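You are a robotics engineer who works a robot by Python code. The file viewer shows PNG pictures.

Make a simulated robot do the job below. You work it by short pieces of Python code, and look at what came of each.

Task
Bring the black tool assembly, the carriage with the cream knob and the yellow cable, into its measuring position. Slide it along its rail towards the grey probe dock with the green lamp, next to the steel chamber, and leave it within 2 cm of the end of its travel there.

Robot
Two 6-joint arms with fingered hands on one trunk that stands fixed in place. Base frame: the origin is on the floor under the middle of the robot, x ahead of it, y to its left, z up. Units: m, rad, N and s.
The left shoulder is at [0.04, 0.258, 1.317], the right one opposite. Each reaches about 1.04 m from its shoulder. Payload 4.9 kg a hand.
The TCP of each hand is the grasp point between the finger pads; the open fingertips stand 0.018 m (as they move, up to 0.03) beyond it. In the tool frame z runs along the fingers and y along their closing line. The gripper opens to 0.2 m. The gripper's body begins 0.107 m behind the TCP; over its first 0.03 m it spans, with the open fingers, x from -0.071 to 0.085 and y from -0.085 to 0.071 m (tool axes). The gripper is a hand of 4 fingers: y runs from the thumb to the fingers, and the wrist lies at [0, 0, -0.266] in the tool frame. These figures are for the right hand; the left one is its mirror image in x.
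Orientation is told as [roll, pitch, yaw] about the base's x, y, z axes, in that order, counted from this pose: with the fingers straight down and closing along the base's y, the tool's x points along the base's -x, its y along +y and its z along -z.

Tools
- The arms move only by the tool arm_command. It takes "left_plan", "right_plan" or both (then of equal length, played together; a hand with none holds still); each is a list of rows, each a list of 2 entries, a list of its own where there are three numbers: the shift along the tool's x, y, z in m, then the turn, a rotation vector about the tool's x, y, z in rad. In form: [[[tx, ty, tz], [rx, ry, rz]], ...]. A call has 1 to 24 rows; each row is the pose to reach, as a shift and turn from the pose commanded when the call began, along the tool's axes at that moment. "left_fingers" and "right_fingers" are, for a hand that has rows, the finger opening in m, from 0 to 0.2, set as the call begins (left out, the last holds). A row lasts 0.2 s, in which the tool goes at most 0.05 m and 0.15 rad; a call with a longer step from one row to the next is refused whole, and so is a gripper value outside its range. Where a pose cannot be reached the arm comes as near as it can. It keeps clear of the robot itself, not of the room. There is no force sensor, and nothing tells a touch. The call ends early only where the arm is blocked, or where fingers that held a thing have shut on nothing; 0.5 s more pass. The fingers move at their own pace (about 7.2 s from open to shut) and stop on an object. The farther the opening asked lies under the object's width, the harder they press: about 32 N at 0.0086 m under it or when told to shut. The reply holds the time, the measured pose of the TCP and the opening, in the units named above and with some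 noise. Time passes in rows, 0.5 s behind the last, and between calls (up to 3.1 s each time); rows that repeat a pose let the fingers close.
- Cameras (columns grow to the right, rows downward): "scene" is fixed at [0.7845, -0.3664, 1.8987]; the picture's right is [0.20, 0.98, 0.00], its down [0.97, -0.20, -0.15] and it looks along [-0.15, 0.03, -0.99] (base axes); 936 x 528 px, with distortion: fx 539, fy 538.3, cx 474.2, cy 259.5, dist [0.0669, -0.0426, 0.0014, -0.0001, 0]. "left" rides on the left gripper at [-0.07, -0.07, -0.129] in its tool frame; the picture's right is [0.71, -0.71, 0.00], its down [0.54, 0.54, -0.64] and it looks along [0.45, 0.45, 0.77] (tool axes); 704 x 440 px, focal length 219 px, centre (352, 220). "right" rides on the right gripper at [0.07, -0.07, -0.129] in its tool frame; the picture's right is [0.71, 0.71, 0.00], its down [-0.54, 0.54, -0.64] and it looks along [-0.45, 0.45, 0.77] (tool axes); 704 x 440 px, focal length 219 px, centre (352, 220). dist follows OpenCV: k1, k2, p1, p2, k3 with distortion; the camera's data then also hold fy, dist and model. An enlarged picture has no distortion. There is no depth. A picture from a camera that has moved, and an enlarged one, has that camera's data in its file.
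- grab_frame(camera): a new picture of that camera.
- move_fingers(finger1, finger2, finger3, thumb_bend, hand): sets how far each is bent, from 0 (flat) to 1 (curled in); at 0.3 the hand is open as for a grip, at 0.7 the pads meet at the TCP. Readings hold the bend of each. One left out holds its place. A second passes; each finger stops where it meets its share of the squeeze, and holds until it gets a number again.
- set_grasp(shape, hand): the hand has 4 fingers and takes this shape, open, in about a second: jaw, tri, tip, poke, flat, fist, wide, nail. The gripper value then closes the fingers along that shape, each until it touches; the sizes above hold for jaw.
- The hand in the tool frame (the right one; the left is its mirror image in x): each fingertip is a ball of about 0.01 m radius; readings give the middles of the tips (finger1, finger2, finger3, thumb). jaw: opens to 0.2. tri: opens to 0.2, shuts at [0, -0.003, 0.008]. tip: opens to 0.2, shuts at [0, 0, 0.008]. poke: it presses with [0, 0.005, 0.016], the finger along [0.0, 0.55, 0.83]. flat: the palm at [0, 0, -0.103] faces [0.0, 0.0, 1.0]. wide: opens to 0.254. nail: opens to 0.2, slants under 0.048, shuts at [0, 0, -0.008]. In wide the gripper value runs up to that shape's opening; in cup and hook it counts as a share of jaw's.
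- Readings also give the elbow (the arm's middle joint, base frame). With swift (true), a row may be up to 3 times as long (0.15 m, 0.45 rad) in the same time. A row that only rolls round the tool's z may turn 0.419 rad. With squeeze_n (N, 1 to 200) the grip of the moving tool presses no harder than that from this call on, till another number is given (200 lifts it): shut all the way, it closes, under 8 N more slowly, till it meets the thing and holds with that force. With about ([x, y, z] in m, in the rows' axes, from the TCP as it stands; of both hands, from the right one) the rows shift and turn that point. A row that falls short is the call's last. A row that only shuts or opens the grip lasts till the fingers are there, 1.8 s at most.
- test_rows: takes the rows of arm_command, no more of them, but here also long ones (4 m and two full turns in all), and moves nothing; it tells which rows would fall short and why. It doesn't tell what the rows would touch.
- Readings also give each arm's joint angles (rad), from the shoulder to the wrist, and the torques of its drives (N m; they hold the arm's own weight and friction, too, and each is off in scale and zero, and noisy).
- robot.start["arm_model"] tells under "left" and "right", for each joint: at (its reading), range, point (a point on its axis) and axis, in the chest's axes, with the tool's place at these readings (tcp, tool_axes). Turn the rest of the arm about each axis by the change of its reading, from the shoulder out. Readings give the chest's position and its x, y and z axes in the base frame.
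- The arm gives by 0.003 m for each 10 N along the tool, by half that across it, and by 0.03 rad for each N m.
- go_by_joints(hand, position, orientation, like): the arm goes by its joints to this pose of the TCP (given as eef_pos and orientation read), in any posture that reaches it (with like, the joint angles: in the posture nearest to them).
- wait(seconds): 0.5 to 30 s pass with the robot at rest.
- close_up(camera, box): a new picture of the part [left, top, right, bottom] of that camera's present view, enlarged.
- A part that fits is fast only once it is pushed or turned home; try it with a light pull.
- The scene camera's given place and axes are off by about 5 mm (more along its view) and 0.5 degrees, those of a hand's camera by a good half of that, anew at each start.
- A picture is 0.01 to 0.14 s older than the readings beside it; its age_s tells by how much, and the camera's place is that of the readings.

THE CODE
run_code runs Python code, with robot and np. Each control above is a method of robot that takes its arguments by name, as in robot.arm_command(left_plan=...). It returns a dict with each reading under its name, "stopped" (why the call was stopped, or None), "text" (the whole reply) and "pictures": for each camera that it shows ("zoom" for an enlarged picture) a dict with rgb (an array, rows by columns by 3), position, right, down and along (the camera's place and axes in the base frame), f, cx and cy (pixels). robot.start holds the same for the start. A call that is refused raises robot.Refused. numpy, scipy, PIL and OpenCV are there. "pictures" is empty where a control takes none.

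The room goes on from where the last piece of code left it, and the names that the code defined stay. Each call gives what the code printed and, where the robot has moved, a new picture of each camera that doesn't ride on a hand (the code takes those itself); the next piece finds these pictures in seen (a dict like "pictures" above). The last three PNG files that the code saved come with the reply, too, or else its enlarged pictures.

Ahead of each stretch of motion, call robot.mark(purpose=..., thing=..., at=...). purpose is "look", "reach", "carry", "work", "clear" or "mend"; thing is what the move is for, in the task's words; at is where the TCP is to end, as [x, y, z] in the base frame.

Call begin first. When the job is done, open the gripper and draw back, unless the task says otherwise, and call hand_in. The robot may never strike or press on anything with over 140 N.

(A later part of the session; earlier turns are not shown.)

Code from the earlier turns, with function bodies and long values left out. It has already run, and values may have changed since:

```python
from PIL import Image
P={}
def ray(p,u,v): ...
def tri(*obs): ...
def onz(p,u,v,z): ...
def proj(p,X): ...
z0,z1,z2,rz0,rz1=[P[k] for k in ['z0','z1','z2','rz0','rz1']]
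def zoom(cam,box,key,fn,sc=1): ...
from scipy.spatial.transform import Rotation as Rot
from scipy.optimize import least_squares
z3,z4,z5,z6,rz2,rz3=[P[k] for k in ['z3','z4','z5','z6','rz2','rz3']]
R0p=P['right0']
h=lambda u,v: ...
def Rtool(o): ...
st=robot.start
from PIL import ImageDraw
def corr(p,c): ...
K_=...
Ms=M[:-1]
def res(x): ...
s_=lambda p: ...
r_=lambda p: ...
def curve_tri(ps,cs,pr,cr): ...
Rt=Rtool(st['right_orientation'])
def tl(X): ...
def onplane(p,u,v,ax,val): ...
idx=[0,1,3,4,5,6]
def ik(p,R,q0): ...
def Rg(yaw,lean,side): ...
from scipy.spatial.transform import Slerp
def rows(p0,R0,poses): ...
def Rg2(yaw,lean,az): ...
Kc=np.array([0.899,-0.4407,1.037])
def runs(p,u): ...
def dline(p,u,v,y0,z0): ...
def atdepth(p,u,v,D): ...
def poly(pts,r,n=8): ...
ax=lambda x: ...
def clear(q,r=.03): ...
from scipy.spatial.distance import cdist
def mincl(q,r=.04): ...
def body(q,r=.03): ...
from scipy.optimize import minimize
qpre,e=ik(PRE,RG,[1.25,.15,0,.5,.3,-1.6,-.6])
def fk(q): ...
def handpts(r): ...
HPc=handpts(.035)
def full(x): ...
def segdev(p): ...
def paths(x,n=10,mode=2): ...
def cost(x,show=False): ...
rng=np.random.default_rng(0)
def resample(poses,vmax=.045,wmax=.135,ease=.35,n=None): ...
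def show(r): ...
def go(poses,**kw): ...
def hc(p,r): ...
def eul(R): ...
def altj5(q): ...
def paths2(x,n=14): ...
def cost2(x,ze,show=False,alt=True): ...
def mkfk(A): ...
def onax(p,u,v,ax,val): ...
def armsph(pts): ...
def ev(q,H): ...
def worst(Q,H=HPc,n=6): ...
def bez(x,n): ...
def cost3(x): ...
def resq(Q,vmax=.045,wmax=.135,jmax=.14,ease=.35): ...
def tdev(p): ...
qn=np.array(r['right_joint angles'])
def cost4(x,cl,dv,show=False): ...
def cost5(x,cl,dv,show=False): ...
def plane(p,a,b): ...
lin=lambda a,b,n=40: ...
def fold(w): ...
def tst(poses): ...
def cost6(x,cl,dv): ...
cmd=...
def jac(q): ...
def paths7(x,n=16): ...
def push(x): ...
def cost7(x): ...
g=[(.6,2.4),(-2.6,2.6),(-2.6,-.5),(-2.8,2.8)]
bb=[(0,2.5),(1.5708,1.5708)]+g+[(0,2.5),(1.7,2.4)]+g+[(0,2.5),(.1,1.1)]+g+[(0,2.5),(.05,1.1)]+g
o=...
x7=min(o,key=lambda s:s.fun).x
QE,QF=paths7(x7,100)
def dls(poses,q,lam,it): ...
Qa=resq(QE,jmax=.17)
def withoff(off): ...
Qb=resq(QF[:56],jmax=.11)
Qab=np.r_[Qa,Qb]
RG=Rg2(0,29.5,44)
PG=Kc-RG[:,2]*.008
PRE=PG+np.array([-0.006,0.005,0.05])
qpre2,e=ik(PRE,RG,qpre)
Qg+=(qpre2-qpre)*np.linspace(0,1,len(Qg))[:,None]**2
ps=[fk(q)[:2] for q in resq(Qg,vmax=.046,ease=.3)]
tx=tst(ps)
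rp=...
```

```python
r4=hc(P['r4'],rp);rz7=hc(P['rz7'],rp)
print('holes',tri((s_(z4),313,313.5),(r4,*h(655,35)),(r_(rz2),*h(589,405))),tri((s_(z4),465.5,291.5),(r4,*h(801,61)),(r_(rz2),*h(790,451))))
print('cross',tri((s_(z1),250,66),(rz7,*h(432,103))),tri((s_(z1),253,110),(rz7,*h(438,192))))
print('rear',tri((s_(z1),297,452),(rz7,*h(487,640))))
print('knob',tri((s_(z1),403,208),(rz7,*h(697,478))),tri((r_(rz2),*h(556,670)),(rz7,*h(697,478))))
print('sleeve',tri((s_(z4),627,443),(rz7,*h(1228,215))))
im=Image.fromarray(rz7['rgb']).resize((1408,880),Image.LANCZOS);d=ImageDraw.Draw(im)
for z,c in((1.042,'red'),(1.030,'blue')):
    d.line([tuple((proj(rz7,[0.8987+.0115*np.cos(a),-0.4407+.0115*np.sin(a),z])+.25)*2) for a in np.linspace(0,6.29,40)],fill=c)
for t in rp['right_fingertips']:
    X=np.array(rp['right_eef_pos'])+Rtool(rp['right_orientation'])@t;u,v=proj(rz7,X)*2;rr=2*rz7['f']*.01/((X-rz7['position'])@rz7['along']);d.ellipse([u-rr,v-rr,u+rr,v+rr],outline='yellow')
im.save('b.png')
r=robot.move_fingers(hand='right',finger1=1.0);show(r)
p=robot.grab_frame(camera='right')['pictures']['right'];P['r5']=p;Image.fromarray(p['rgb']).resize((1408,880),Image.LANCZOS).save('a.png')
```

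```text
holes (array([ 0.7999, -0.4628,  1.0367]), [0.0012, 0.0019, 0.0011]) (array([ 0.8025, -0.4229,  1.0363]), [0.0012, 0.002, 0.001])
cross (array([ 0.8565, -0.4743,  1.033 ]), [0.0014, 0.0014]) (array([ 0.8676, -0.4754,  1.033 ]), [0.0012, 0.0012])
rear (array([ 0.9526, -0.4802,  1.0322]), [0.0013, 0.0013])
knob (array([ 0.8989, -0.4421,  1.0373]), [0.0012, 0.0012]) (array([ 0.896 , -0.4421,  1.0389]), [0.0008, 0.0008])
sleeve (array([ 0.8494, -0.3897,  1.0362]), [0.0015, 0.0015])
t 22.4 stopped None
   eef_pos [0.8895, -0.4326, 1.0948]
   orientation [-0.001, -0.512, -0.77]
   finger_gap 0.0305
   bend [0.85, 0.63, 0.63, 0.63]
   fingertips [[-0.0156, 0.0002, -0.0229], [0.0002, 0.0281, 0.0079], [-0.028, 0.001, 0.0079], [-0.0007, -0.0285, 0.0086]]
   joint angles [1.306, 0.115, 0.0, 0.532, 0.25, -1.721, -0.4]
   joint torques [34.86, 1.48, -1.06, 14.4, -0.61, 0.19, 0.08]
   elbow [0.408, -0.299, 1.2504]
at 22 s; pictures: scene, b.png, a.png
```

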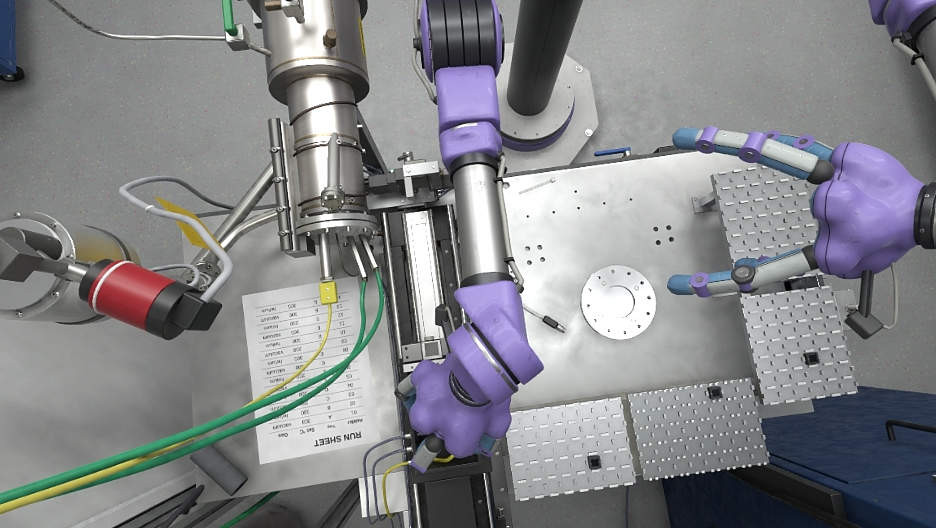

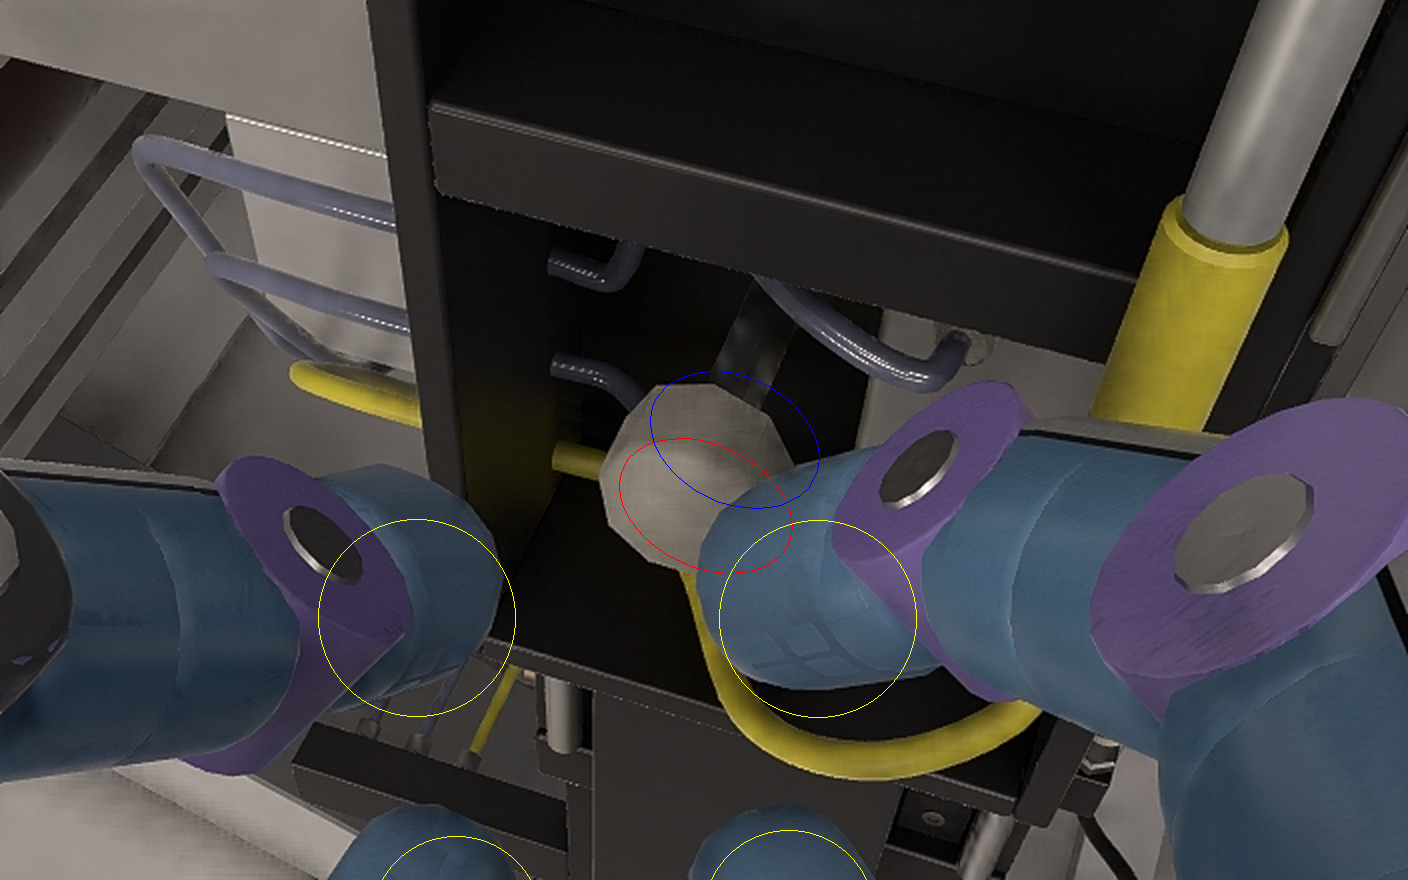

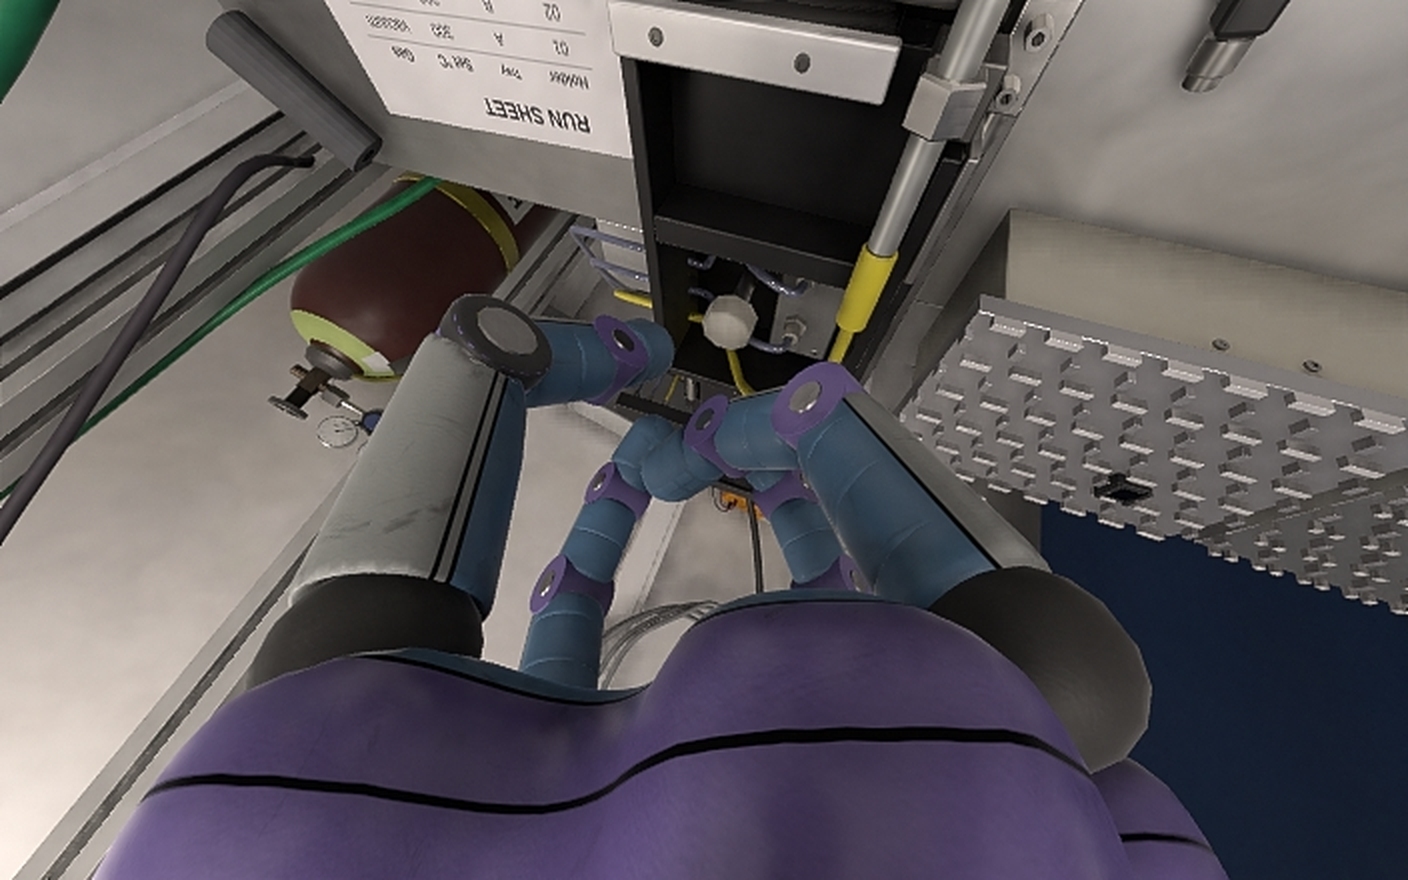

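```python
zoom('right',[300,125,418,199],'rz8','a.png',2);rq=r
R4=Rtool(rp['right_orientation']);p4=np.array(rp['right_eef_pos']);D4=R4@Rt.T
Z7=P['rz7'];F4=P['r4']
M2=[list(m) for m in Ms]
M2[0].append(('Q',F4,*h(655,35)));M2[1].append(('Q',F4,*h(801,61)))
M2+=[[('S',z1,250,66),('R',rz2,*h(456,516)),('Q',Z7,*h(432,103))],[('S',z1,253,110),('R',rz2,*h(440,541)),('Q',Z7,*h(438,192))],[('S',z1,297,452),('R',rz2,*h(322,722)),('Q',Z7,*h(487,640))],[('S',z1,403,208),('R',rz2,*h(556,667)),('Q',Z7,*h(698,477))]]
ft=np.array(rp['right_fingertips'])
K2=K_+[('Q',Z7,*h(803,585),p4+R4@ft[0]),('Q',Z7,*h(394,583),p4+R4@ft[3]),('Q',Z7,*h(782,900),p4+R4@ft[1]),('Q',Z7,*h(425,902),p4+R4@ft[2])]
X0=np.array([tri(*[o[1:] for o in m])[0] for m in M2])
def res(x):
    C={'S':x[:6],'R':x[6:12]+x[18:24],'L':x[12:18],'Q':np.r_[D4@x[6:9],D4@x[9:12]]};X=x[24:].reshape(-1,3);r=[]
    r+=list(x[:6]/[.004,.004,.007,.007,.007,.007]);r+=list(x[6:12]/([.002]*3+[.004]*3));r+=list(x[12:18]/([.002]*3+[.004]*3));r+=list(x[18:24]/([.001]*3+[.002]*3))
    for m,Xi in zip(M2,X):
        for c,p,u,v in m:r+=list((proj(corr(p,C[c]),Xi)-[u,v])/p['f']/{'S':.0006,'R':.0015,'L':.003,'Q':.004}[c])
    for c,p,u,v,Xi in K2:r+=list((proj(corr(p,C[c]),Xi)-[u,v])/p['f']/{'S':.002,'R':.006,'Q':.006}[c])
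    return np.array(r)
sol2=least_squares(res,np.r_[np.zeros(24),X0.ravel()]);print(sol2.cost,sol2.x[:24].reshape(4,6).round(4));XX=sol2.x[24:].reshape(-1,3);print(XX.round(4))
cS2=sol2.x[:6]
# rail direction from the guide rods and the carriage
for n,a,b in(('right rod',(z3,616,236),(z4,628,200)),('right rod long',(z3,616,236),(z1,692,520)),('left rod',(z3,232,288),(z4,237,258))):
    A=onz(corr(a[0],cS2),*a[1:],.955);B=onz(corr(b[0],cS2),*b[1:],.955);print(n,A,B,np.arctan2(B[1]-A[1],B[0]-A[0]))
print((XX[1]-XX[0]),XX[4]-XX[2],XX[-2]-XX[-4],XX[2:6].mean(0)-XX[8:10].mean(0))
```

```text
15.607071900491109 [[-0.005   0.0029 -0.0022  0.0049 -0.002   0.0028]
 [ 0.0018  0.0016  0.0025  0.0001 -0.0038 -0.0026]
 [-0.0004 -0.0004 -0.0001 -0.0007  0.0005  0.0006]
 [-0.0001 -0.0015 -0.0003 -0.0009 -0.0007 -0.0007]]
[[ 0.8013 -0.462   1.0381]
 [ 0.8037 -0.4222  1.0383]
 [ 0.7708 -0.4671  1.0278]
 [ 0.7847 -0.468   1.0278]
 [ 0.7751 -0.3961  1.028 ]
 [ 0.7891 -0.397   1.028 ]
 [ 0.4969 -0.408   1.071 ]
 [ 0.4997 -0.368   1.0693]
 [ 0.5492 -0.4235  0.957 ]
 [ 0.5502 -0.4061  0.9562]
 [ 0.6332 -0.2264  0.8994]
 [ 0.6356 -0.2037  0.8989]
 [ 0.6603 -0.2289  0.8988]
 [ 0.6596 -0.2037  0.8986]
 [ 0.6709 -0.266   0.8987]
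 [ 0.5052 -0.2408  0.8997]
 [ 0.5726 -0.2123  0.8986]
 [ 0.5743 -0.1624  0.8981]
 [ 0.8581 -0.4736  1.0328]
 [ 0.8691 -0.4747  1.0329]
 [ 0.954  -0.4795  1.033 ]
 [ 0.8999 -0.4411  1.0387]]
right rod [ 0.5349 -0.3564  0.955 ] [ 0.79   -0.3772  0.955 ] -0.08135667829937315
right rod long [ 0.5349 -0.3564  0.955 ] [ 1.0092 -0.3866  0.955 ] -0.06358694176546628
left rod [ 0.5277 -0.4721  0.955 ] [ 0.7837 -0.49    0.955 ] -0.06980825715757233
[0.002428   0.03987032 0.0001724 ] [0.00427169 0.07102317 0.00018285] [ 0.09588187 -0.0059023   0.00023446] [ 0.23024021 -0.017239    0.07131306]
at 22 s; pictures: a.png
```

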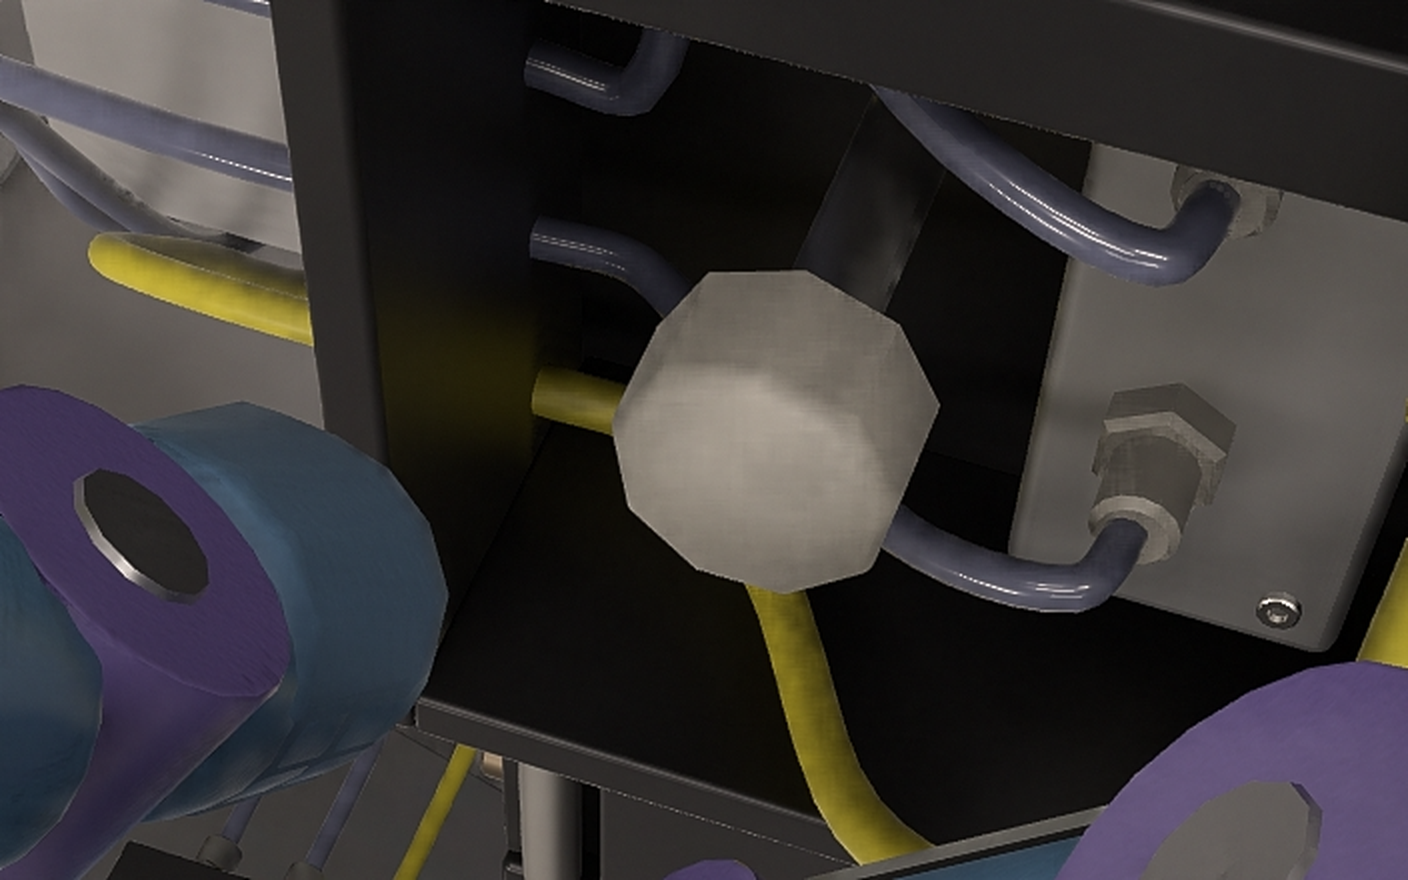

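```python
Kc=np.array([0.8999,-0.4411,1.0385]);PG=Kc-RG[:,2]*.008+RG[:,1]*.001
lag=np.array(rq['right_eef_pos'])-cmd[0];a=cmd[0].copy();b=PG-lag
robot.mark(purpose='reach',thing='cream knob of the carriage',at=[float(v) for v in PG])
r=go([(a+(b-a)*np.array([min(1,t*1.15),min(1,t*1.15),t]),cmd[1]) for t in(.2,.5,.77,.93,1)]);print(PG)
p=robot.grab_frame(camera='right')['pictures']['right'];Image.fromarray(p['rgb']).resize((1408,880),Image.LANCZOS).save('a.png')
zoom('right',[272,140,432,240],'rz9','b.png',2);
```

```text
t 23.8 stopped None
   eef_pos [0.9016, -0.4395, 1.0551]
   orientation [0.026, -0.518, -0.779]
   finger_gap 0.061
   bend [1.0, 0.69, 0.63, 0.63]
   fingertips [[-0.0263, 0.0005, -0.0569], [-0.0051, 0.0178, 0.0031], [-0.028, 0.001, 0.0079], [-0.0007, -0.0285, 0.0086]]
   joint angles [1.339, 0.124, 0.0, 0.367, 0.175, -1.527, -0.447]
   joint torques [22.75, -0.35, -1.1, 7.64, 0.62, 0.29, -0.16]
   elbow [0.4093, -0.3061, 1.2616]
   lag [ 0.0032 -0.0015  0.0105]
[ 0.8977609  -0.43764413  1.04546285]
at 24 s; pictures: scene, a.png, b.png
```

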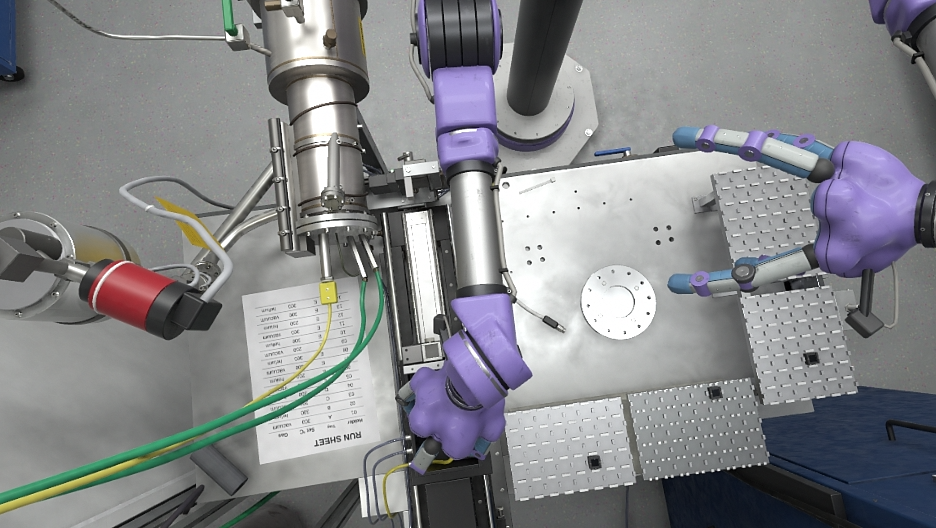

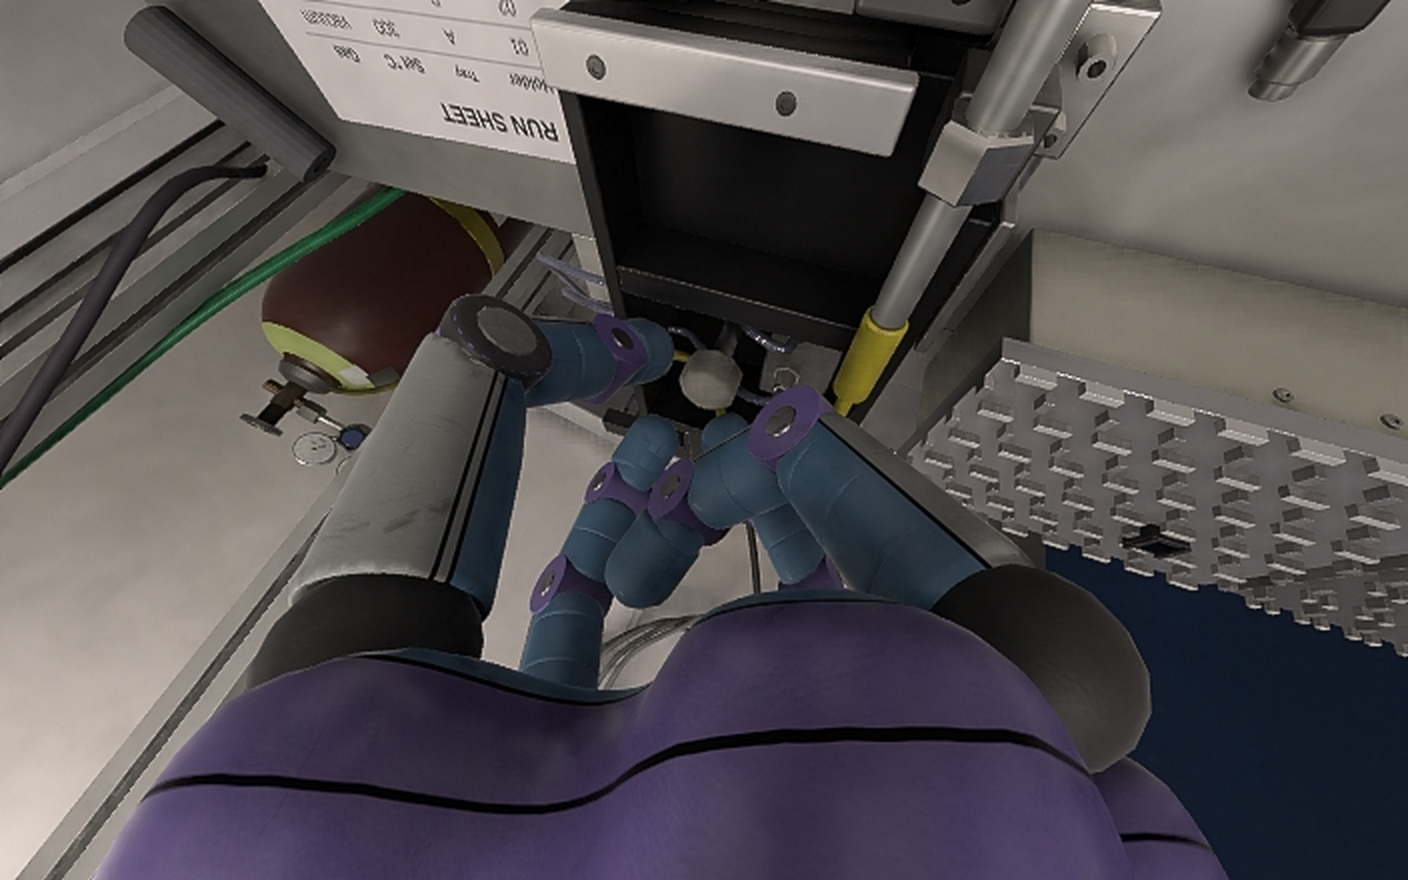

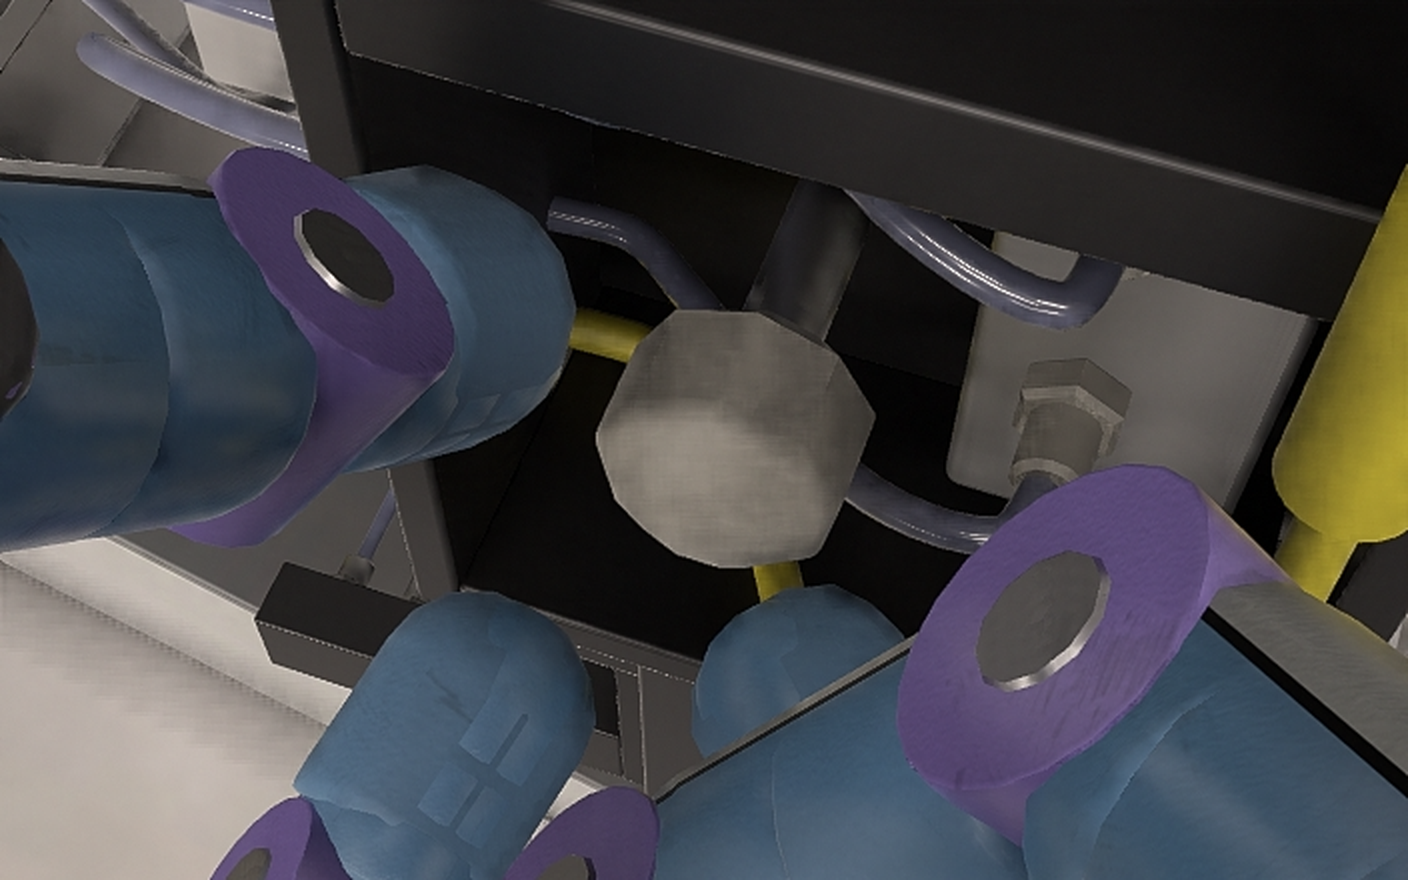

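```python
rc=r;Rn=Rtool(r['right_orientation']);pn=np.array(r['right_eef_pos'])
for t in r['right_fingertips']:print((pn+Rn@t).round(4))
cQ=np.r_[D4@sol2.x[6:9],D4@sol2.x[9:12]]
F5=corr(P['r5'],cQ)
print('cable');curve_tri(corr(z1,cS2),[(590,130),(598,210),(575,270),(530,320),(495,365),(455,392),(400,388)],corr(F4,cQ),[(848,330),(836,362),(822,392),(800,400),(775,403),(752,396),(740,380),(732,352)])
qq=np.array(r['right_joint angles']);dt=np.array(r['right_joint torques'])-(np.array(rp['right_joint torques'])+np.array(rq['right_joint torques']))/2
def Jp_(q,t):
    f=lambda q:fk(q)[0]+fk(q)[1]@t;Jm=np.zeros((3,6))
    for k,i in enumerate(idx):d=q.copy();d[i]+=1e-5;Jm[:,k]=(f(d)-f(q))/1e-5
    return Jm
wt=1/np.array([1.5,1,.8,.4,.3,.15])
for t in r['right_fingertips']:
    Jm=Jp_(qq,np.array(t));F=np.linalg.lstsq(-Jm.T*wt[:,None],dt[idx]*wt,rcond=None);print(F[0].round(1),F[1])
zoom('scene',[370,400,526,488],'z14','a.png')
p=robot.grab_frame(camera='left')['pictures']['left'];print(proj(p,Kc))
```

```text
[ 0.8971 -0.4365  1.1176]
[ 0.9182 -0.4308  1.0553]
[ 0.9225 -0.4585  1.0621]
[ 0.8855 -0.4633  1.0473]
cable
(590, 130) (array([ 0.8906, -0.3907,  1.0391]), [0.0, 0.0]) 5
(598, 210) (array([ 0.909 , -0.3924,  1.048 ]), [0.0, 0.0]) 64
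(575, 270) (array([ 0.921 , -0.4007,  1.0543]), [0.0, 0.0]) 123
(530, 320) (array([ 0.9306, -0.4141,  1.0538]), [0.0, 0.0]) 175
(495, 365) (array([ 0.9408, -0.4251,  1.0465]), [0.0001, 0.0001]) 209
(455, 392) (array([ 0.9478, -0.4374,  1.0328]), [0.0, 0.0]) 258
(400, 388) (array([ 0.9478, -0.4501,  1.0157]), [0.0026, 0.0026]) 299
[-5.7 -0.5 14.8] [1.02976764]
[-5.1 -0.7 14.7] [1.08688943]
[-5.3 -0.  14.4] [1.5975211]
[-3.   0.1 14.2] [7.99786181]
[ 537.90243003 -296.30960238]
at 24 s; pictures: a.png
```

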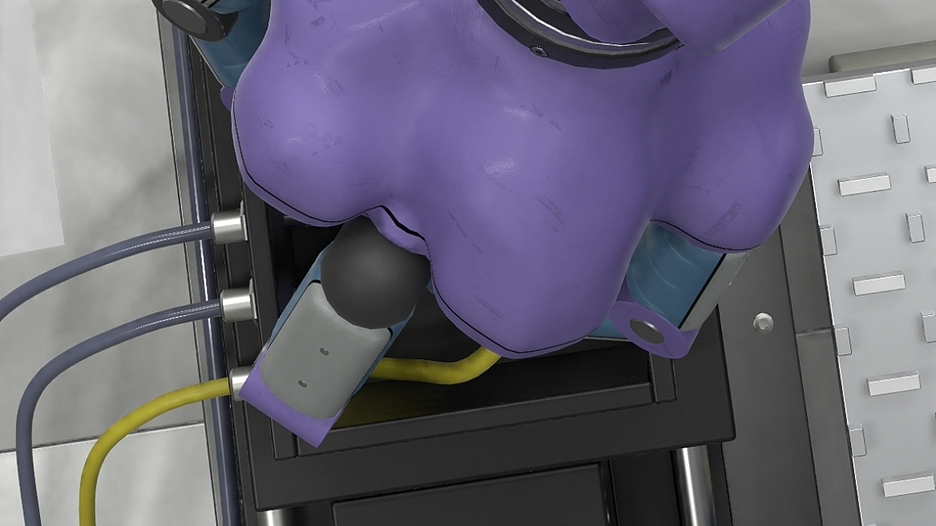

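```python
def tplane(p,r,u,v,ax,val):
    Rr=Rtool(r['right_orientation']);D=Rr@Rt.T;o,d=ray(corr(p,np.r_[D@sol2.x[6:9],D@sol2.x[9:12]]),u,v);o=Rr.T@(o-r['right_eef_pos']);d=Rr.T@d;return (o+d*(val-o[ax])/d[ax]).round(4)
for v in(.011,.013):
    print('open f1',tplane(R0p,st,*h(1052,262),1,-v),tplane(R0p,st,*h(1009,161),1,-v))
    print('f1 .63',tplane(Z7,rp,*h(1243,533),1,-v),tplane(Z7,rp,*h(918,468),1,-v))
    print('th .63',tplane(F4,rp,*h(506,331),0,v),tplane(Z7,rp,*h(323,545),0,v))
    print('f3 .63',tplane(F4,rp,*h(549,585),1,-v),tplane(F4,rp,*h(600,483),1,-v))
    print('f1 .85',tplane(P['r5'],rq,*h(805,398),1,-v),tplane(P['r5'],rq,*h(704,420),1,-v))
    print('f1 1.0',tplane(P['rz9'],rc,*h(1043,620),1,-v))
D=Rn@Rt.T;z9c=corr(P['rz9'],np.r_[D@sol2.x[6:9],D@sol2.x[9:12]])
print('knob now',onz(z9c,*h(733,437),1.0387),'cross',onz(z9c,*h(346,48),1.0329),'fit',onz(corr(P['z14'],cS2),228,228,.995),onz(corr(z1,cS2),226,246,.995))
```

```text
open f1 [ 0.0936 -0.011  -0.0593] [ 0.106  -0.011  -0.0223]
f1 .63 [ 0.0656 -0.011  -0.0456] [ 0.0482 -0.011  -0.0097]
th .63 [ 0.011  -0.0685 -0.0462] [ 0.011  -0.0429 -0.0159]
f3 .63 [-0.0641 -0.011  -0.0472] [-0.0457 -0.011  -0.0112]
f1 .85 [ 0.0446 -0.011  -0.046 ] [ 0.0114 -0.011  -0.0237]
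f1 1.0 [ 0.0389 -0.011  -0.0492]
open f1 [ 0.0928 -0.013  -0.0618] [ 0.1048 -0.013  -0.0262]
f1 .63 [ 0.0657 -0.013  -0.0485] [ 0.0489 -0.013  -0.0139]
th .63 [ 0.013  -0.0685 -0.0491] [ 0.013  -0.0438 -0.0199]
f3 .63 [-0.0595 -0.013  -0.0501] [-0.0417 -0.013  -0.0153]
f1 .85 [ 0.0454 -0.013  -0.0489] [ 0.0134 -0.013  -0.0274]
f1 1.0 [ 0.04  -0.013 -0.052]
knob now [ 0.901  -0.441   1.0387] cross [ 0.8703 -0.4741  1.0329] fit [ 0.9092 -0.4933  0.995 ] [ 0.9062 -0.4933  0.995 ]
at 24 s; pictures: none, as the robot has not moved
```

```python
Kc=np.array([0.9012,-0.4411,1.0387]);sh=np.array([.0013,0,0])
CAB=np.array(poly(np.array([[.88,-.3905,1.037],[0.8906,-0.3907,1.0391],[0.909,-0.3924,1.048],[0.921,-0.4007,1.0543],[0.9306,-0.4141,1.0538],[0.9408,-0.4251,1.0465],[0.9478,-0.4374,1.0328],[0.9478,-0.4501,1.0157]])+sh,.004)+poly(np.array([[.785,-.385,1.036],[.88,-.391,1.036]])+sh,.0065,20))
WALL=np.array(poly(np.array([[.865,-.475,1.029],[.871,-.385,1.029]])+sh,.0055,20)+poly(np.array([[.81,-.474,1.030],[.957,-.483,1.030],[.963,-.385,1.030]])+sh,.004,40)+poly(np.array([[.80,-.475,1.032],[.805,-.40,1.032]])+sh,.008,20))
def fing(k,r):
    c,s=((1,0),(0,1),(-1,0),(0,-1))[k]
    if r=='curl':L=[(.039,-.05),(-.001,-.046),(-.026,-.057)]
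    elif r=='half':L=[(.046,-.046),(.013,-.023),(-.014,-.020)]
    else:L=[(.066+(r-.028)*.5,-.047),(.046+(r-.028)*.85,-.011),(r,.008)]
    return np.array(poly([[a*c,a*s,z] for a,z in [(.058,-.109)]+L],.0115))
def dknob(X,top=1.05):
    dr=np.linalg.norm(X[:,:2]-Kc[:2],axis=1)-.0118;dz=np.maximum(X[:,2]-top,1.032-X[:,2]);return np.where((dr>0)&(dz>0),np.hypot(dr,dz),np.maximum(dr,dz))
def evalg(R,p,rs):
    o={}
    for k,n in enumerate(('f1','f2','f3','th')):
        F=fing(k,rs[k]);X=p+F[:,:3]@R.T;t=X[-1]-Kc
        o[n]=dict(cab=round(float((cdist(X,CAB[:,:3])-CAB[:,3]).min()-.0115),4),wall=round(float((cdist(X,WALL[:,:3])-WALL[:,3]).min()-.0115),4),knob=round(float(dknob(X).min()-.0108),4),az=round(float(np.degrees(np.arctan2(t[1],t[0])))),z=round(float(X[-1,2]),4))
    return o
print('now',evalg(Rn,pn,['curl',.018,.028,.028]))
for psi,a3,aT in((45,10,-52),(45,0,-62),(50,12,-50),(55,15,-46),(40,10,-52),(45,5,-75)):
    R=Rg2(psi,30,44)
    def f(x):
        p=x[:3];t3=p+R@[-x[3],0,.008];tT=p+R@[0,-x[4],.008]
        g=lambda a:Kc[:2]+.0226*np.array([np.cos(np.radians(a)),np.sin(np.radians(a))])
        return np.r_[t3[:2]-g(a3),tT[:2]-g(aT),(t3[2]*.65+tT[2]*.35)-1.040]
    x=least_squares(f,np.r_[Kc,.02,.02]).x;print(psi,x.round(4))
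    for k,v in evalg(R,x[:3],['curl','half',x[3],x[4]]).items():print('   ',k,v)
    q=qq.copy();q[6]-=np.radians(psi);Q=[]
    for t in np.linspace(0,1,20):q,e=ik(x[:3]+t*np.array([-.26,.0161,0]),R,q);Q.append(q)
    print('   ',Q[0].round(2),Q[-1].round(2),worst(Q,handpts(.04)))
```

```text
now {'f1': {'cab': 0.0263, 'wall': 0.0347, 'knob': 0.0353, 'az': 136, 'z': 1.1175}, 'f2': {'cab': -0.0045, 'wall': 0.0327, 'knob': -0.0028, 'az': 37, 'z': 1.0486}, 'f3': {'cab': 0.027, 'wall': 0.0231, 'knob': 0.009, 'az': -41, 'z': 1.062}, 'th': {'cab': 0.0517, 'wall': 0.0084, 'knob': 0.004, 'az': -127, 'z': 1.0475}}
45 [ 0.9134 -0.435   1.0424  0.0077  0.0226]
    f1 {'cab': 0.0261, 'wall': 0.0272, 'knob': 0.0219, 'az': 60, 'z': 1.1009}
    f2 {'cab': 0.0005, 'wall': 0.028, 'knob': 0.0005, 'az': -1, 'z': 1.0646}
    f3 {'cab': -0.0023, 'wall': 0.0217, 'knob': 0.0, 'az': 10, 'z': 1.0382}
    th {'cab': 0.0257, 'wall': 0.0098, 'knob': 0.0, 'az': -52, 'z': 1.0434}
    [ 1.42  0.11  0.    0.17  0.07 -1.38 -1.24] [ 1.51  0.11  0.    0.03  0.27 -1.9  -1.02] [('hand-hose', 0.033), ('upper-trunk', 0.117), ('upper-fitt', 0.135), ('hand-left', 0.137), ('hand-chamber', 0.154), ('fore-left', 0.154)]
45 [ 0.91   -0.4393  1.0417  0.0118  0.0203]
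    f1 {'cab': 0.0293, 'wall': 0.0275, 'knob': 0.0209, 'az': 62, 'z': 1.1003}
    f2 {'cab': 0.0027, 'wall': 0.0254, 'knob': -0.0014, 'az': -79, 'z': 1.064}
    f3 {'cab': 0.001, 'wall': 0.0216, 'knob': 0.0, 'az': 0, 'z': 1.0389}
    th {'cab': 0.0291, 'wall': 0.007, 'knob': 0.0, 'az': -62, 'z': 1.042}
    [ 1.42  0.12  0.    0.17  0.08 -1.39 -1.25] [ 1.51  0.12  0.    0.03  0.28 -1.9  -1.02] [('hand-hose', 0.028), ('upper-trunk', 0.118), ('upper-fitt', 0.134), ('hand-left', 0.142), ('hand-chamber', 0.15), ('fore-hose', 0.151)]
50 [ 0.9122 -0.4351  1.0421  0.0089  0.0223]
    f1 {'cab': 0.0263, 'wall': 0.0285, 'knob': 0.022, 'az': 64, 'z': 1.0998}
    f2 {'cab': 0.0015, 'wall': 0.0244, 'knob': 0.0001, 'az': 1, 'z': 1.0648}
    f3 {'cab': -0.004, 'wall': 0.0218, 'knob': 0.0, 'az': 12, 'z': 1.038}
    th {'cab': 0.0249, 'wall': 0.0104, 'knob': 0.0, 'az': -50, 'z': 1.0437}
    [ 1.42  0.11  0.    0.17  0.07 -1.39 -1.33] [ 1.51  0.12  0.    0.03  0.27 -1.9  -1.1 ] [('hand-hose', 0.03), ('upper-trunk', 0.117), ('upper-fitt', 0.135), ('hand-left', 0.138), ('hand-chamber', 0.151), ('fore-left', 0.154)]
55 [ 0.9116 -0.4347  1.0421  0.0093  0.0219]
    f1 {'cab': 0.026, 'wall': 0.0297, 'knob': 0.0223, 'az': 67, 'z': 1.0989}
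    f2 {'cab': 0.0021, 'wall': 0.0214, 'knob': 0.0001, 'az': 8, 'z': 1.0651}
    f3 {'cab': -0.0061, 'wall': 0.0219, 'knob': 0.0, 'az': 15, 'z': 1.0378}
    th {'cab': 0.0235, 'wall': 0.0116, 'knob': -0.0, 'az': -46, 'z': 1.0441}
    [ 1.42  0.11  0.    0.17  0.07 -1.39 -1.41] [ 1.51  0.11  0.    0.03  0.27 -1.9  -1.19] [('hand-hose', 0.028), ('upper-trunk', 0.117), ('upper-fitt', 0.135), ('hand-left', 0.137), ('hand-chamber', 0.15), ('fore-left', 0.154)]
40 [ 0.9153 -0.4344  1.0429  0.0057  0.0232]
    f1 {'cab': 0.0252, 'wall': 0.0262, 'knob': 0.0222, 'az': 56, 'z': 1.1022}
    f2 {'cab': -0.0008, 'wall': 0.0315, 'knob': 0.0014, 'az': 6, 'z': 1.0647}
    f3 {'cab': -0.0012, 'wall': 0.0218, 'knob': 0.0, 'az': 10, 'z': 1.0382}
    th {'cab': 0.0257, 'wall': 0.0098, 'knob': -0.0, 'az': -52, 'z': 1.0434}
    [ 1.42  0.11  0.    0.17  0.07 -1.38 -1.15] [ 1.51  0.11  0.    0.03  0.27 -1.89 -0.93] [('hand-hose', 0.035), ('upper-trunk', 0.117), ('upper-fitt', 0.135), ('hand-left', 0.137), ('fore-left', 0.153), ('hand-chamber', 0.157)]
45 [ 0.9054 -0.4377  1.0401  0.0166  0.024 ]
    f1 {'cab': 0.0301, 'wall': 0.0272, 'knob': 0.0211, 'az': 73, 'z': 1.0987}
    f2 {'cab': 0.003, 'wall': 0.0211, 'knob': -0.0023, 'az': -143, 'z': 1.0624}
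    f3 {'cab': -0.0003, 'wall': 0.022, 'knob': 0.0, 'az': 5, 'z': 1.0391}
    th {'cab': 0.0338, 'wall': 0.0051, 'knob': -0.0, 'az': -75, 'z': 1.0417}
    [ 1.42  0.11  0.    0.17  0.08 -1.4  -1.24] [ 1.51  0.12  0.    0.03  0.28 -1.9  -1.02] [('hand-hose', 0.03), ('upper-trunk', 0.118), ('upper-fitt', 0.135), ('hand-left', 0.141), ('hand-chamber', 0.149), ('fore-hose', 0.152)]
at 24 s; pictures: none, as the robot has not moved
```

```python
from scipy.optimize import brentq
def design(psi,lean,az,a3,r3,z3=1.040):
    R=Rg2(psi,lean,az);t3=np.r_[Kc[:2]+.0226*np.array([np.cos(np.radians(a3)),np.sin(np.radians(a3))]),z3];p=t3-R@[-r3,0,.008]
    rT=brentq(lambda r:dknob((p+R@[0,-r,.008])[None])[0]-.0108,.016,.06);return R,p,rT
for psi,lean,az,a3,r3 in((0,32,42,-5,.012),(15,32,42,0,.012),(20,32,42,0,.012),(25,32,42,0,.012),(30,32,42,0,.012),(25,32,42,3,.008),(25,33,42,0,.012)):
    R,p,rT=design(psi,lean,az,a3,r3);print(psi,lean,az,a3,r3,p.round(4),round(rT,4))
    o=evalg(R,p,['curl','half',r3,rT]);o2=evalg(R,p,['curl','half',.028,rT+.004])
    for k in('f2','f3','th'):print('   ',k,o[k],'open',{a:o2[k][a] for a in('cab','wall','knob')})
    q=np.array([1.25,.13,0,.55,.2,-1.6,-.45-np.radians(psi)]);Q=[]
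    for t in np.linspace(1,0,20):q,e=ik(p+t*np.array([-.26,.0161,0]),R,q);Q.append(q)
    print('   ',Q[-1].round(2),round(e,4),Q[0].round(2),worst(Q,handpts(.035),4))
```

```text
0 32 42 -5 0.012 [ 0.913  -0.4334  1.0404] 0.0348
    f2 {'cab': -0.0017, 'wall': 0.0221, 'knob': -0.0034, 'az': 141, 'z': 1.0574} open {'cab': -0.0017, 'wall': 0.0221, 'knob': -0.0034}
    f3 {'cab': 0.0093, 'wall': 0.0228, 'knob': -0.0, 'az': -5, 'z': 1.04} open {'cab': 0.01, 'wall': 0.0167, 'knob': 0.0118}
    th {'cab': 0.0443, 'wall': 0.0015, 'knob': 0.0, 'az': -112, 'z': 1.0336} open {'cab': 0.0476, 'wall': -0.0014, 'knob': 0.0038}
    [ 1.42  0.11  0.    0.17  0.05 -1.35 -0.49] 0.0004 [ 0.49  0.22  0.    1.86  0.8  -2.46 -0.03] [('hand-hose', 0.024), ('hand-dock', 0.026), ('fore0-dock', 0.029), ('fore-dock', 0.036)]
15 32 42 0 0.012 [ 0.9113 -0.434   1.0406] 0.031
    f2 {'cab': -0.0011, 'wall': 0.0243, 'knob': -0.0017, 'az': 155, 'z': 1.0595} open {'cab': -0.0011, 'wall': 0.0243, 'knob': -0.0017}
    f3 {'cab': 0.0069, 'wall': 0.0228, 'knob': -0.0, 'az': 0, 'z': 1.04} open {'cab': 0.0045, 'wall': 0.0147, 'knob': 0.013}
    th {'cab': 0.0398, 'wall': 0.0022, 'knob': 0.0, 'az': -94, 'z': 1.0381} open {'cab': 0.0429, 'wall': -0.0005, 'knob': 0.0037}
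    [ 1.36  0.11  0.    0.28  0.08 -1.41 -0.74] 0.0 [ 0.49  0.23  0.    1.86  0.81 -2.46 -0.29] [('hand-hose', 0.02), ('fore0-dock', 0.029), ('elbow-chamber', 0.036), ('fore-dock', 0.036)]
20 32 42 0 0.012 [ 0.9108 -0.4349  1.0408] 0.0291
    f2 {'cab': -0.0008, 'wall': 0.0253, 'knob': -0.0015, 'az': 169, 'z': 1.0603} open {'cab': -0.0008, 'wall': 0.0253, 'knob': -0.0015}
    f3 {'cab': 0.0062, 'wall': 0.0227, 'knob': -0.0, 'az': 0, 'z': 1.04} open {'cab': 0.0032, 'wall': 0.0142, 'knob': 0.0134}
    th {'cab': 0.0379, 'wall': 0.0029, 'knob': 0.0, 'az': -88, 'z': 1.0393} open {'cab': 0.0409, 'wall': 0.0003, 'knob': 0.0036}
    [ 1.35  0.11  0.    0.3   0.09 -1.42 -0.83] 0.0 [ 0.49  0.23  0.    1.86  0.82 -2.46 -0.37] [('hand-hose', 0.018), ('fore0-dock', 0.029), ('elbow-chamber', 0.034), ('hand-dock', 0.035)]
25 32 42 0 0.012 [ 0.9104 -0.4359  1.041 ] 0.0271
    f2 {'cab': -0.0002, 'wall': 0.0264, 'knob': -0.0014, 'az': -172, 'z': 1.0611} open {'cab': -0.0002, 'wall': 0.0264, 'knob': -0.0014}
    f3 {'cab': 0.0054, 'wall': 0.0226, 'knob': -0.0, 'az': 0, 'z': 1.04} open {'cab': 0.0019, 'wall': 0.0136, 'knob': 0.0138}
    th {'cab': 0.036, 'wall': 0.0038, 'knob': 0.0, 'az': -82, 'z': 1.0403} open {'cab': 0.0389, 'wall': 0.0013, 'knob': 0.0035}
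    [ 1.35  0.11  0.    0.31  0.09 -1.43 -0.92] 0.0 [ 0.49  0.23  0.    1.86  0.82 -2.46 -0.46] [('hand-hose', 0.017), ('fore0-dock', 0.029), ('hand-dock', 0.031), ('elbow-chamber', 0.033)]
30 32 42 0 0.012 [ 0.9101 -0.4368  1.0413] 0.0252
    f2 {'cab': 0.0007, 'wall': 0.0274, 'knob': -0.0014, 'az': -149, 'z': 1.0619} open {'cab': 0.0007, 'wall': 0.0274, 'knob': -0.0014}
    f3 {'cab': 0.0044, 'wall': 0.0226, 'knob': -0.0, 'az': 0, 'z': 1.04} open {'cab': 0.0005, 'wall': 0.0132, 'knob': 0.0141}
    th {'cab': 0.0341, 'wall': 0.0046, 'knob': -0.0, 'az': -76, 'z': 1.0412} open {'cab': 0.037, 'wall': 0.0024, 'knob': 0.0034}
    [ 1.34  0.11  0.    0.32  0.1  -1.43 -1.01] 0.0 [ 0.49  0.24  0.    1.86  0.83 -2.47 -0.54] [('hand-hose', 0.016), ('hand-dock', 0.027), ('fore0-dock', 0.028), ('elbow-chamber', 0.031)]
25 32 42 3 0.008 [ 0.9138 -0.4355  1.0429] 0.0267
    f2 {'cab': -0.0005, 'wall': 0.0301, 'knob': 0.0007, 'az': -124, 'z': 1.063} open {'cab': -0.0005, 'wall': 0.0301, 'knob': 0.0007}
    f3 {'cab': 0.0044, 'wall': 0.0227, 'knob': 0.0, 'az': 3, 'z': 1.04} open {'cab': 0.0013, 'wall': 0.0124, 'knob': 0.0171}
    th {'cab': 0.0332, 'wall': 0.0056, 'knob': 0.0, 'az': -73, 'z': 1.0421} open {'cab': 0.0362, 'wall': 0.0032, 'knob': 0.0032}
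    [ 1.42  0.11  0.    0.17  0.05 -1.35 -0.93] 0.0011 [ 0.5   0.23  0.    1.85  0.81 -2.46 -0.46] [('hand-hose', 0.018), ('fore0-dock', 0.029), ('hand-dock', 0.034), ('elbow-chamber', 0.036)]
25 33 42 0 0.012 [ 0.9104 -0.4359  1.0408] 0.0271
    f2 {'cab': -0.0006, 'wall': 0.026, 'knob': -0.0017, 'az': -177, 'z': 1.0608} open {'cab': -0.0006, 'wall': 0.026, 'knob': -0.0017}
    f3 {'cab': 0.0054, 'wall': 0.0227, 'knob': -0.0, 'az': 0, 'z': 1.04} open {'cab': 0.0019, 'wall': 0.0139, 'knob': 0.0137}
    th {'cab': 0.036, 'wall': 0.0038, 'knob': 0.0, 'az': -82, 'z': 1.0403} open {'cab': 0.039, 'wall': 0.0013, 'knob': 0.0035}
    [ 1.3   0.11  0.    0.39  0.1  -1.46 -0.91] 0.0 [ 0.48  0.23  0.    1.87  0.78 -2.44 -0.48] [('hand-hose', 0.017), ('fore0-dock', 0.029), ('hand-dock', 0.031), ('elbow-chamber', 0.034)]
at 24 s; pictures: none, as the robot has not moved
```

```python
def fing(k,r):
    c,s=((1,0),(0,1),(-1,0),(0,-1))[k]
    if r=='curl':L=[(.039,-.05),(-.001,-.046),(-.026,-.057)]
    else:L=[(.066+(r-.028)*.34,-.047-(r-.028)*.11),(.046+(r-.028)*.75,-.011-(r-.028)*.06),(r,.008)]
    return np.array(poly([[a*c,a*s,z] for a,z in [(.058,-.109)]+L],.0115))
print('right wall',onz(corr(z1,cS2),675,420,1.033),onz(corr(z1,cS2),625,20,1.033))
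WALL=np.vstack([WALL,poly([[.81,-.378,1.03],[.965,-.388,1.03]],.004,40)])
print('tray',tri((corr(z1,cS2),797,112),(corr(F4,cQ),*h(980,310))))
RH,PH,rT=design(20,34,45,3,.012,1.039);print(PH,rT)
for n,dp in(('hook',np.zeros(3)),('land',np.array([.004,-.0005,0]))):
    o=evalg(RH,PH+dp,['curl',.10,.012,rT+.002])
    for k in o:print(n,k,o[k])
q=np.array([1.25,.13,0,.55,.2,-1.6,-.8]);Q=[]
for t in np.linspace(1,-.016,20):q,e=ik(PH+t*np.array([-.26,.0161,0]),RH,q);Q.append(q)
print(Q[-1].round(2),round(e,4),Q[0].round(2),worst(Q,handpts(.035),6))
```

```text
right wall [ 0.9657 -0.384   1.033 ] [ 0.8662 -0.3766  1.033 ]
tray (array([ 0.9029, -0.3368,  0.9953]), [0.0, 0.0])
[ 0.91109324 -0.43304569  1.03932667] 0.03171263393755533
hook f1 {'cab': 0.0089, 'wall': 0.0162, 'knob': 0.0208, 'az': 71, 'z': 1.1002}
hook f2 {'cab': 0.0482, 'wall': 0.0236, 'knob': 0.0881, 'az': 57, 'z': 1.0136}
hook f3 {'cab': 0.0051, 'wall': 0.0224, 'knob': 0.0, 'az': 3, 'z': 1.039}
hook th {'cab': 0.0414, 'wall': 0.0012, 'knob': 0.0018, 'az': -96, 'z': 1.0391}
land f1 {'cab': 0.009, 'wall': 0.0151, 'knob': 0.0197, 'az': 62, 'z': 1.1002}
land f2 {'cab': 0.0497, 'wall': 0.023, 'knob': 0.0898, 'az': 55, 'z': 1.0136}
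land f3 {'cab': 0.0027, 'wall': 0.0186, 'knob': 0.004, 'az': 1, 'z': 1.039}
land th {'cab': 0.0381, 'wall': 0.001, 'knob': 0.0022, 'az': -87, 'z': 1.0391}
[ 1.41  0.09  0.    0.17 -0.02 -1.34 -0.76] 0.0013 [ 0.48  0.19  0.    1.87  0.69 -2.42 -0.38] [('hand-hose', 0.021), ('fore0-dock', 0.032), ('hand-dock', 0.036), ('fore-dock', 0.039), ('hand-chamber', 0.045), ('elbow-chamber', 0.049)]
at 24 s; pictures: none, as the robot has not moved
```

```python
for psi,lean,az,a3,r3,r2_ in((15,34,42,2,.013,.088),(12,34,42,0,.014,.09),(18,33.5,42,2,.014,.085)):
    RH,PH,rT=design(psi,lean,az,a3,r3,1.0405);print(psi,PH.round(4),round(rT,4),'f2 tip',(PH+RH@[0,r2_,.008]).round(3))
    o=evalg(RH,PH+[.003,0,0],['curl',r2_,r3,rT+.0015])
    for k in o:print('  ',k,o[k])
    q=np.array([1.25,.13,0,.55,.2,-1.6,-.8]);Q=[]
    for t in np.linspace(1,-.012,20):q,e=ik(PH+t*np.array([-.26,.0161,0]),RH,q);Q.append(q)
    print('  ',Q[-1].round(2),round(e,4),Q[0].round(2),worst(Q,handpts(.035),5))
```

```text
15 [ 0.9105 -0.4329  1.0401] 0.0321 f2 tip [ 0.957 -0.36   1.021]
   f1 {'cab': 0.0089, 'wall': 0.0157, 'knob': 0.0207, 'az': 67, 'z': 1.1014}
   f2 {'cab': 0.0432, 'wall': 0.0115, 'knob': 0.078, 'az': 54, 'z': 1.0207}
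   f3 {'cab': 0.0042, 'wall': 0.0201, 'knob': 0.003, 'az': 2, 'z': 1.0405}
   th {'cab': 0.0393, 'wall': 0.0014, 'knob': 0.0011, 'az': -92, 'z': 1.0383}
   [ 1.29  0.1   0.    0.39  0.08 -1.44 -0.73] 0.0 [ 0.47  0.21  0.    1.88  0.73 -2.41 -0.33] [('hand-hose', 0.021), ('fore0-dock', 0.03), ('hand-dock', 0.033), ('fore-dock', 0.037), ('elbow-chamber', 0.039)]
12 [ 0.9101 -0.4327  1.0395] 0.0326 f2 tip [ 0.961 -0.36   1.022]
   f1 {'cab': 0.0073, 'wall': 0.0146, 'knob': 0.0204, 'az': 69, 'z': 1.101}
   f2 {'cab': 0.0449, 'wall': 0.0108, 'knob': 0.0805, 'az': 52, 'z': 1.0224}
   f3 {'cab': 0.005, 'wall': 0.0201, 'knob': 0.003, 'az': 0, 'z': 1.0405}
   th {'cab': 0.0406, 'wall': 0.0009, 'knob': 0.0009, 'az': -97, 'z': 1.0368}
   [ 1.29  0.1   0.    0.4   0.08 -1.44 -0.68] 0.0 [ 0.46  0.21  0.    1.89  0.73 -2.41 -0.28] [('hand-hose', 0.021), ('fore0-dock', 0.03), ('hand-dock', 0.03), ('fore-dock', 0.037), ('elbow-chamber', 0.039)]
18 [ 0.9094 -0.4331  1.0398] 0.0312 f2 tip [ 0.95  -0.361  1.019]
   f1 {'cab': 0.0103, 'wall': 0.0167, 'knob': 0.0205, 'az': 68, 'z': 1.101}
   f2 {'cab': 0.0397, 'wall': 0.0127, 'knob': 0.0738, 'az': 57, 'z': 1.0187}
   f3 {'cab': 0.0039, 'wall': 0.0201, 'knob': 0.003, 'az': 2, 'z': 1.0405}
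   th {'cab': 0.0389, 'wall': 0.0016, 'knob': 0.0012, 'az': -90, 'z': 1.0387}
   [ 1.3   0.1   0.    0.38  0.08 -1.44 -0.79] 0.0 [ 0.47  0.22  0.    1.88  0.76 -2.42 -0.37] [('hand-hose', 0.02), ('fore0-dock', 0.03), ('hand-dock', 0.036), ('fore-dock', 0.037), ('elbow-chamber', 0.037)]
at 24 s; pictures: none, as the robot has not moved
```

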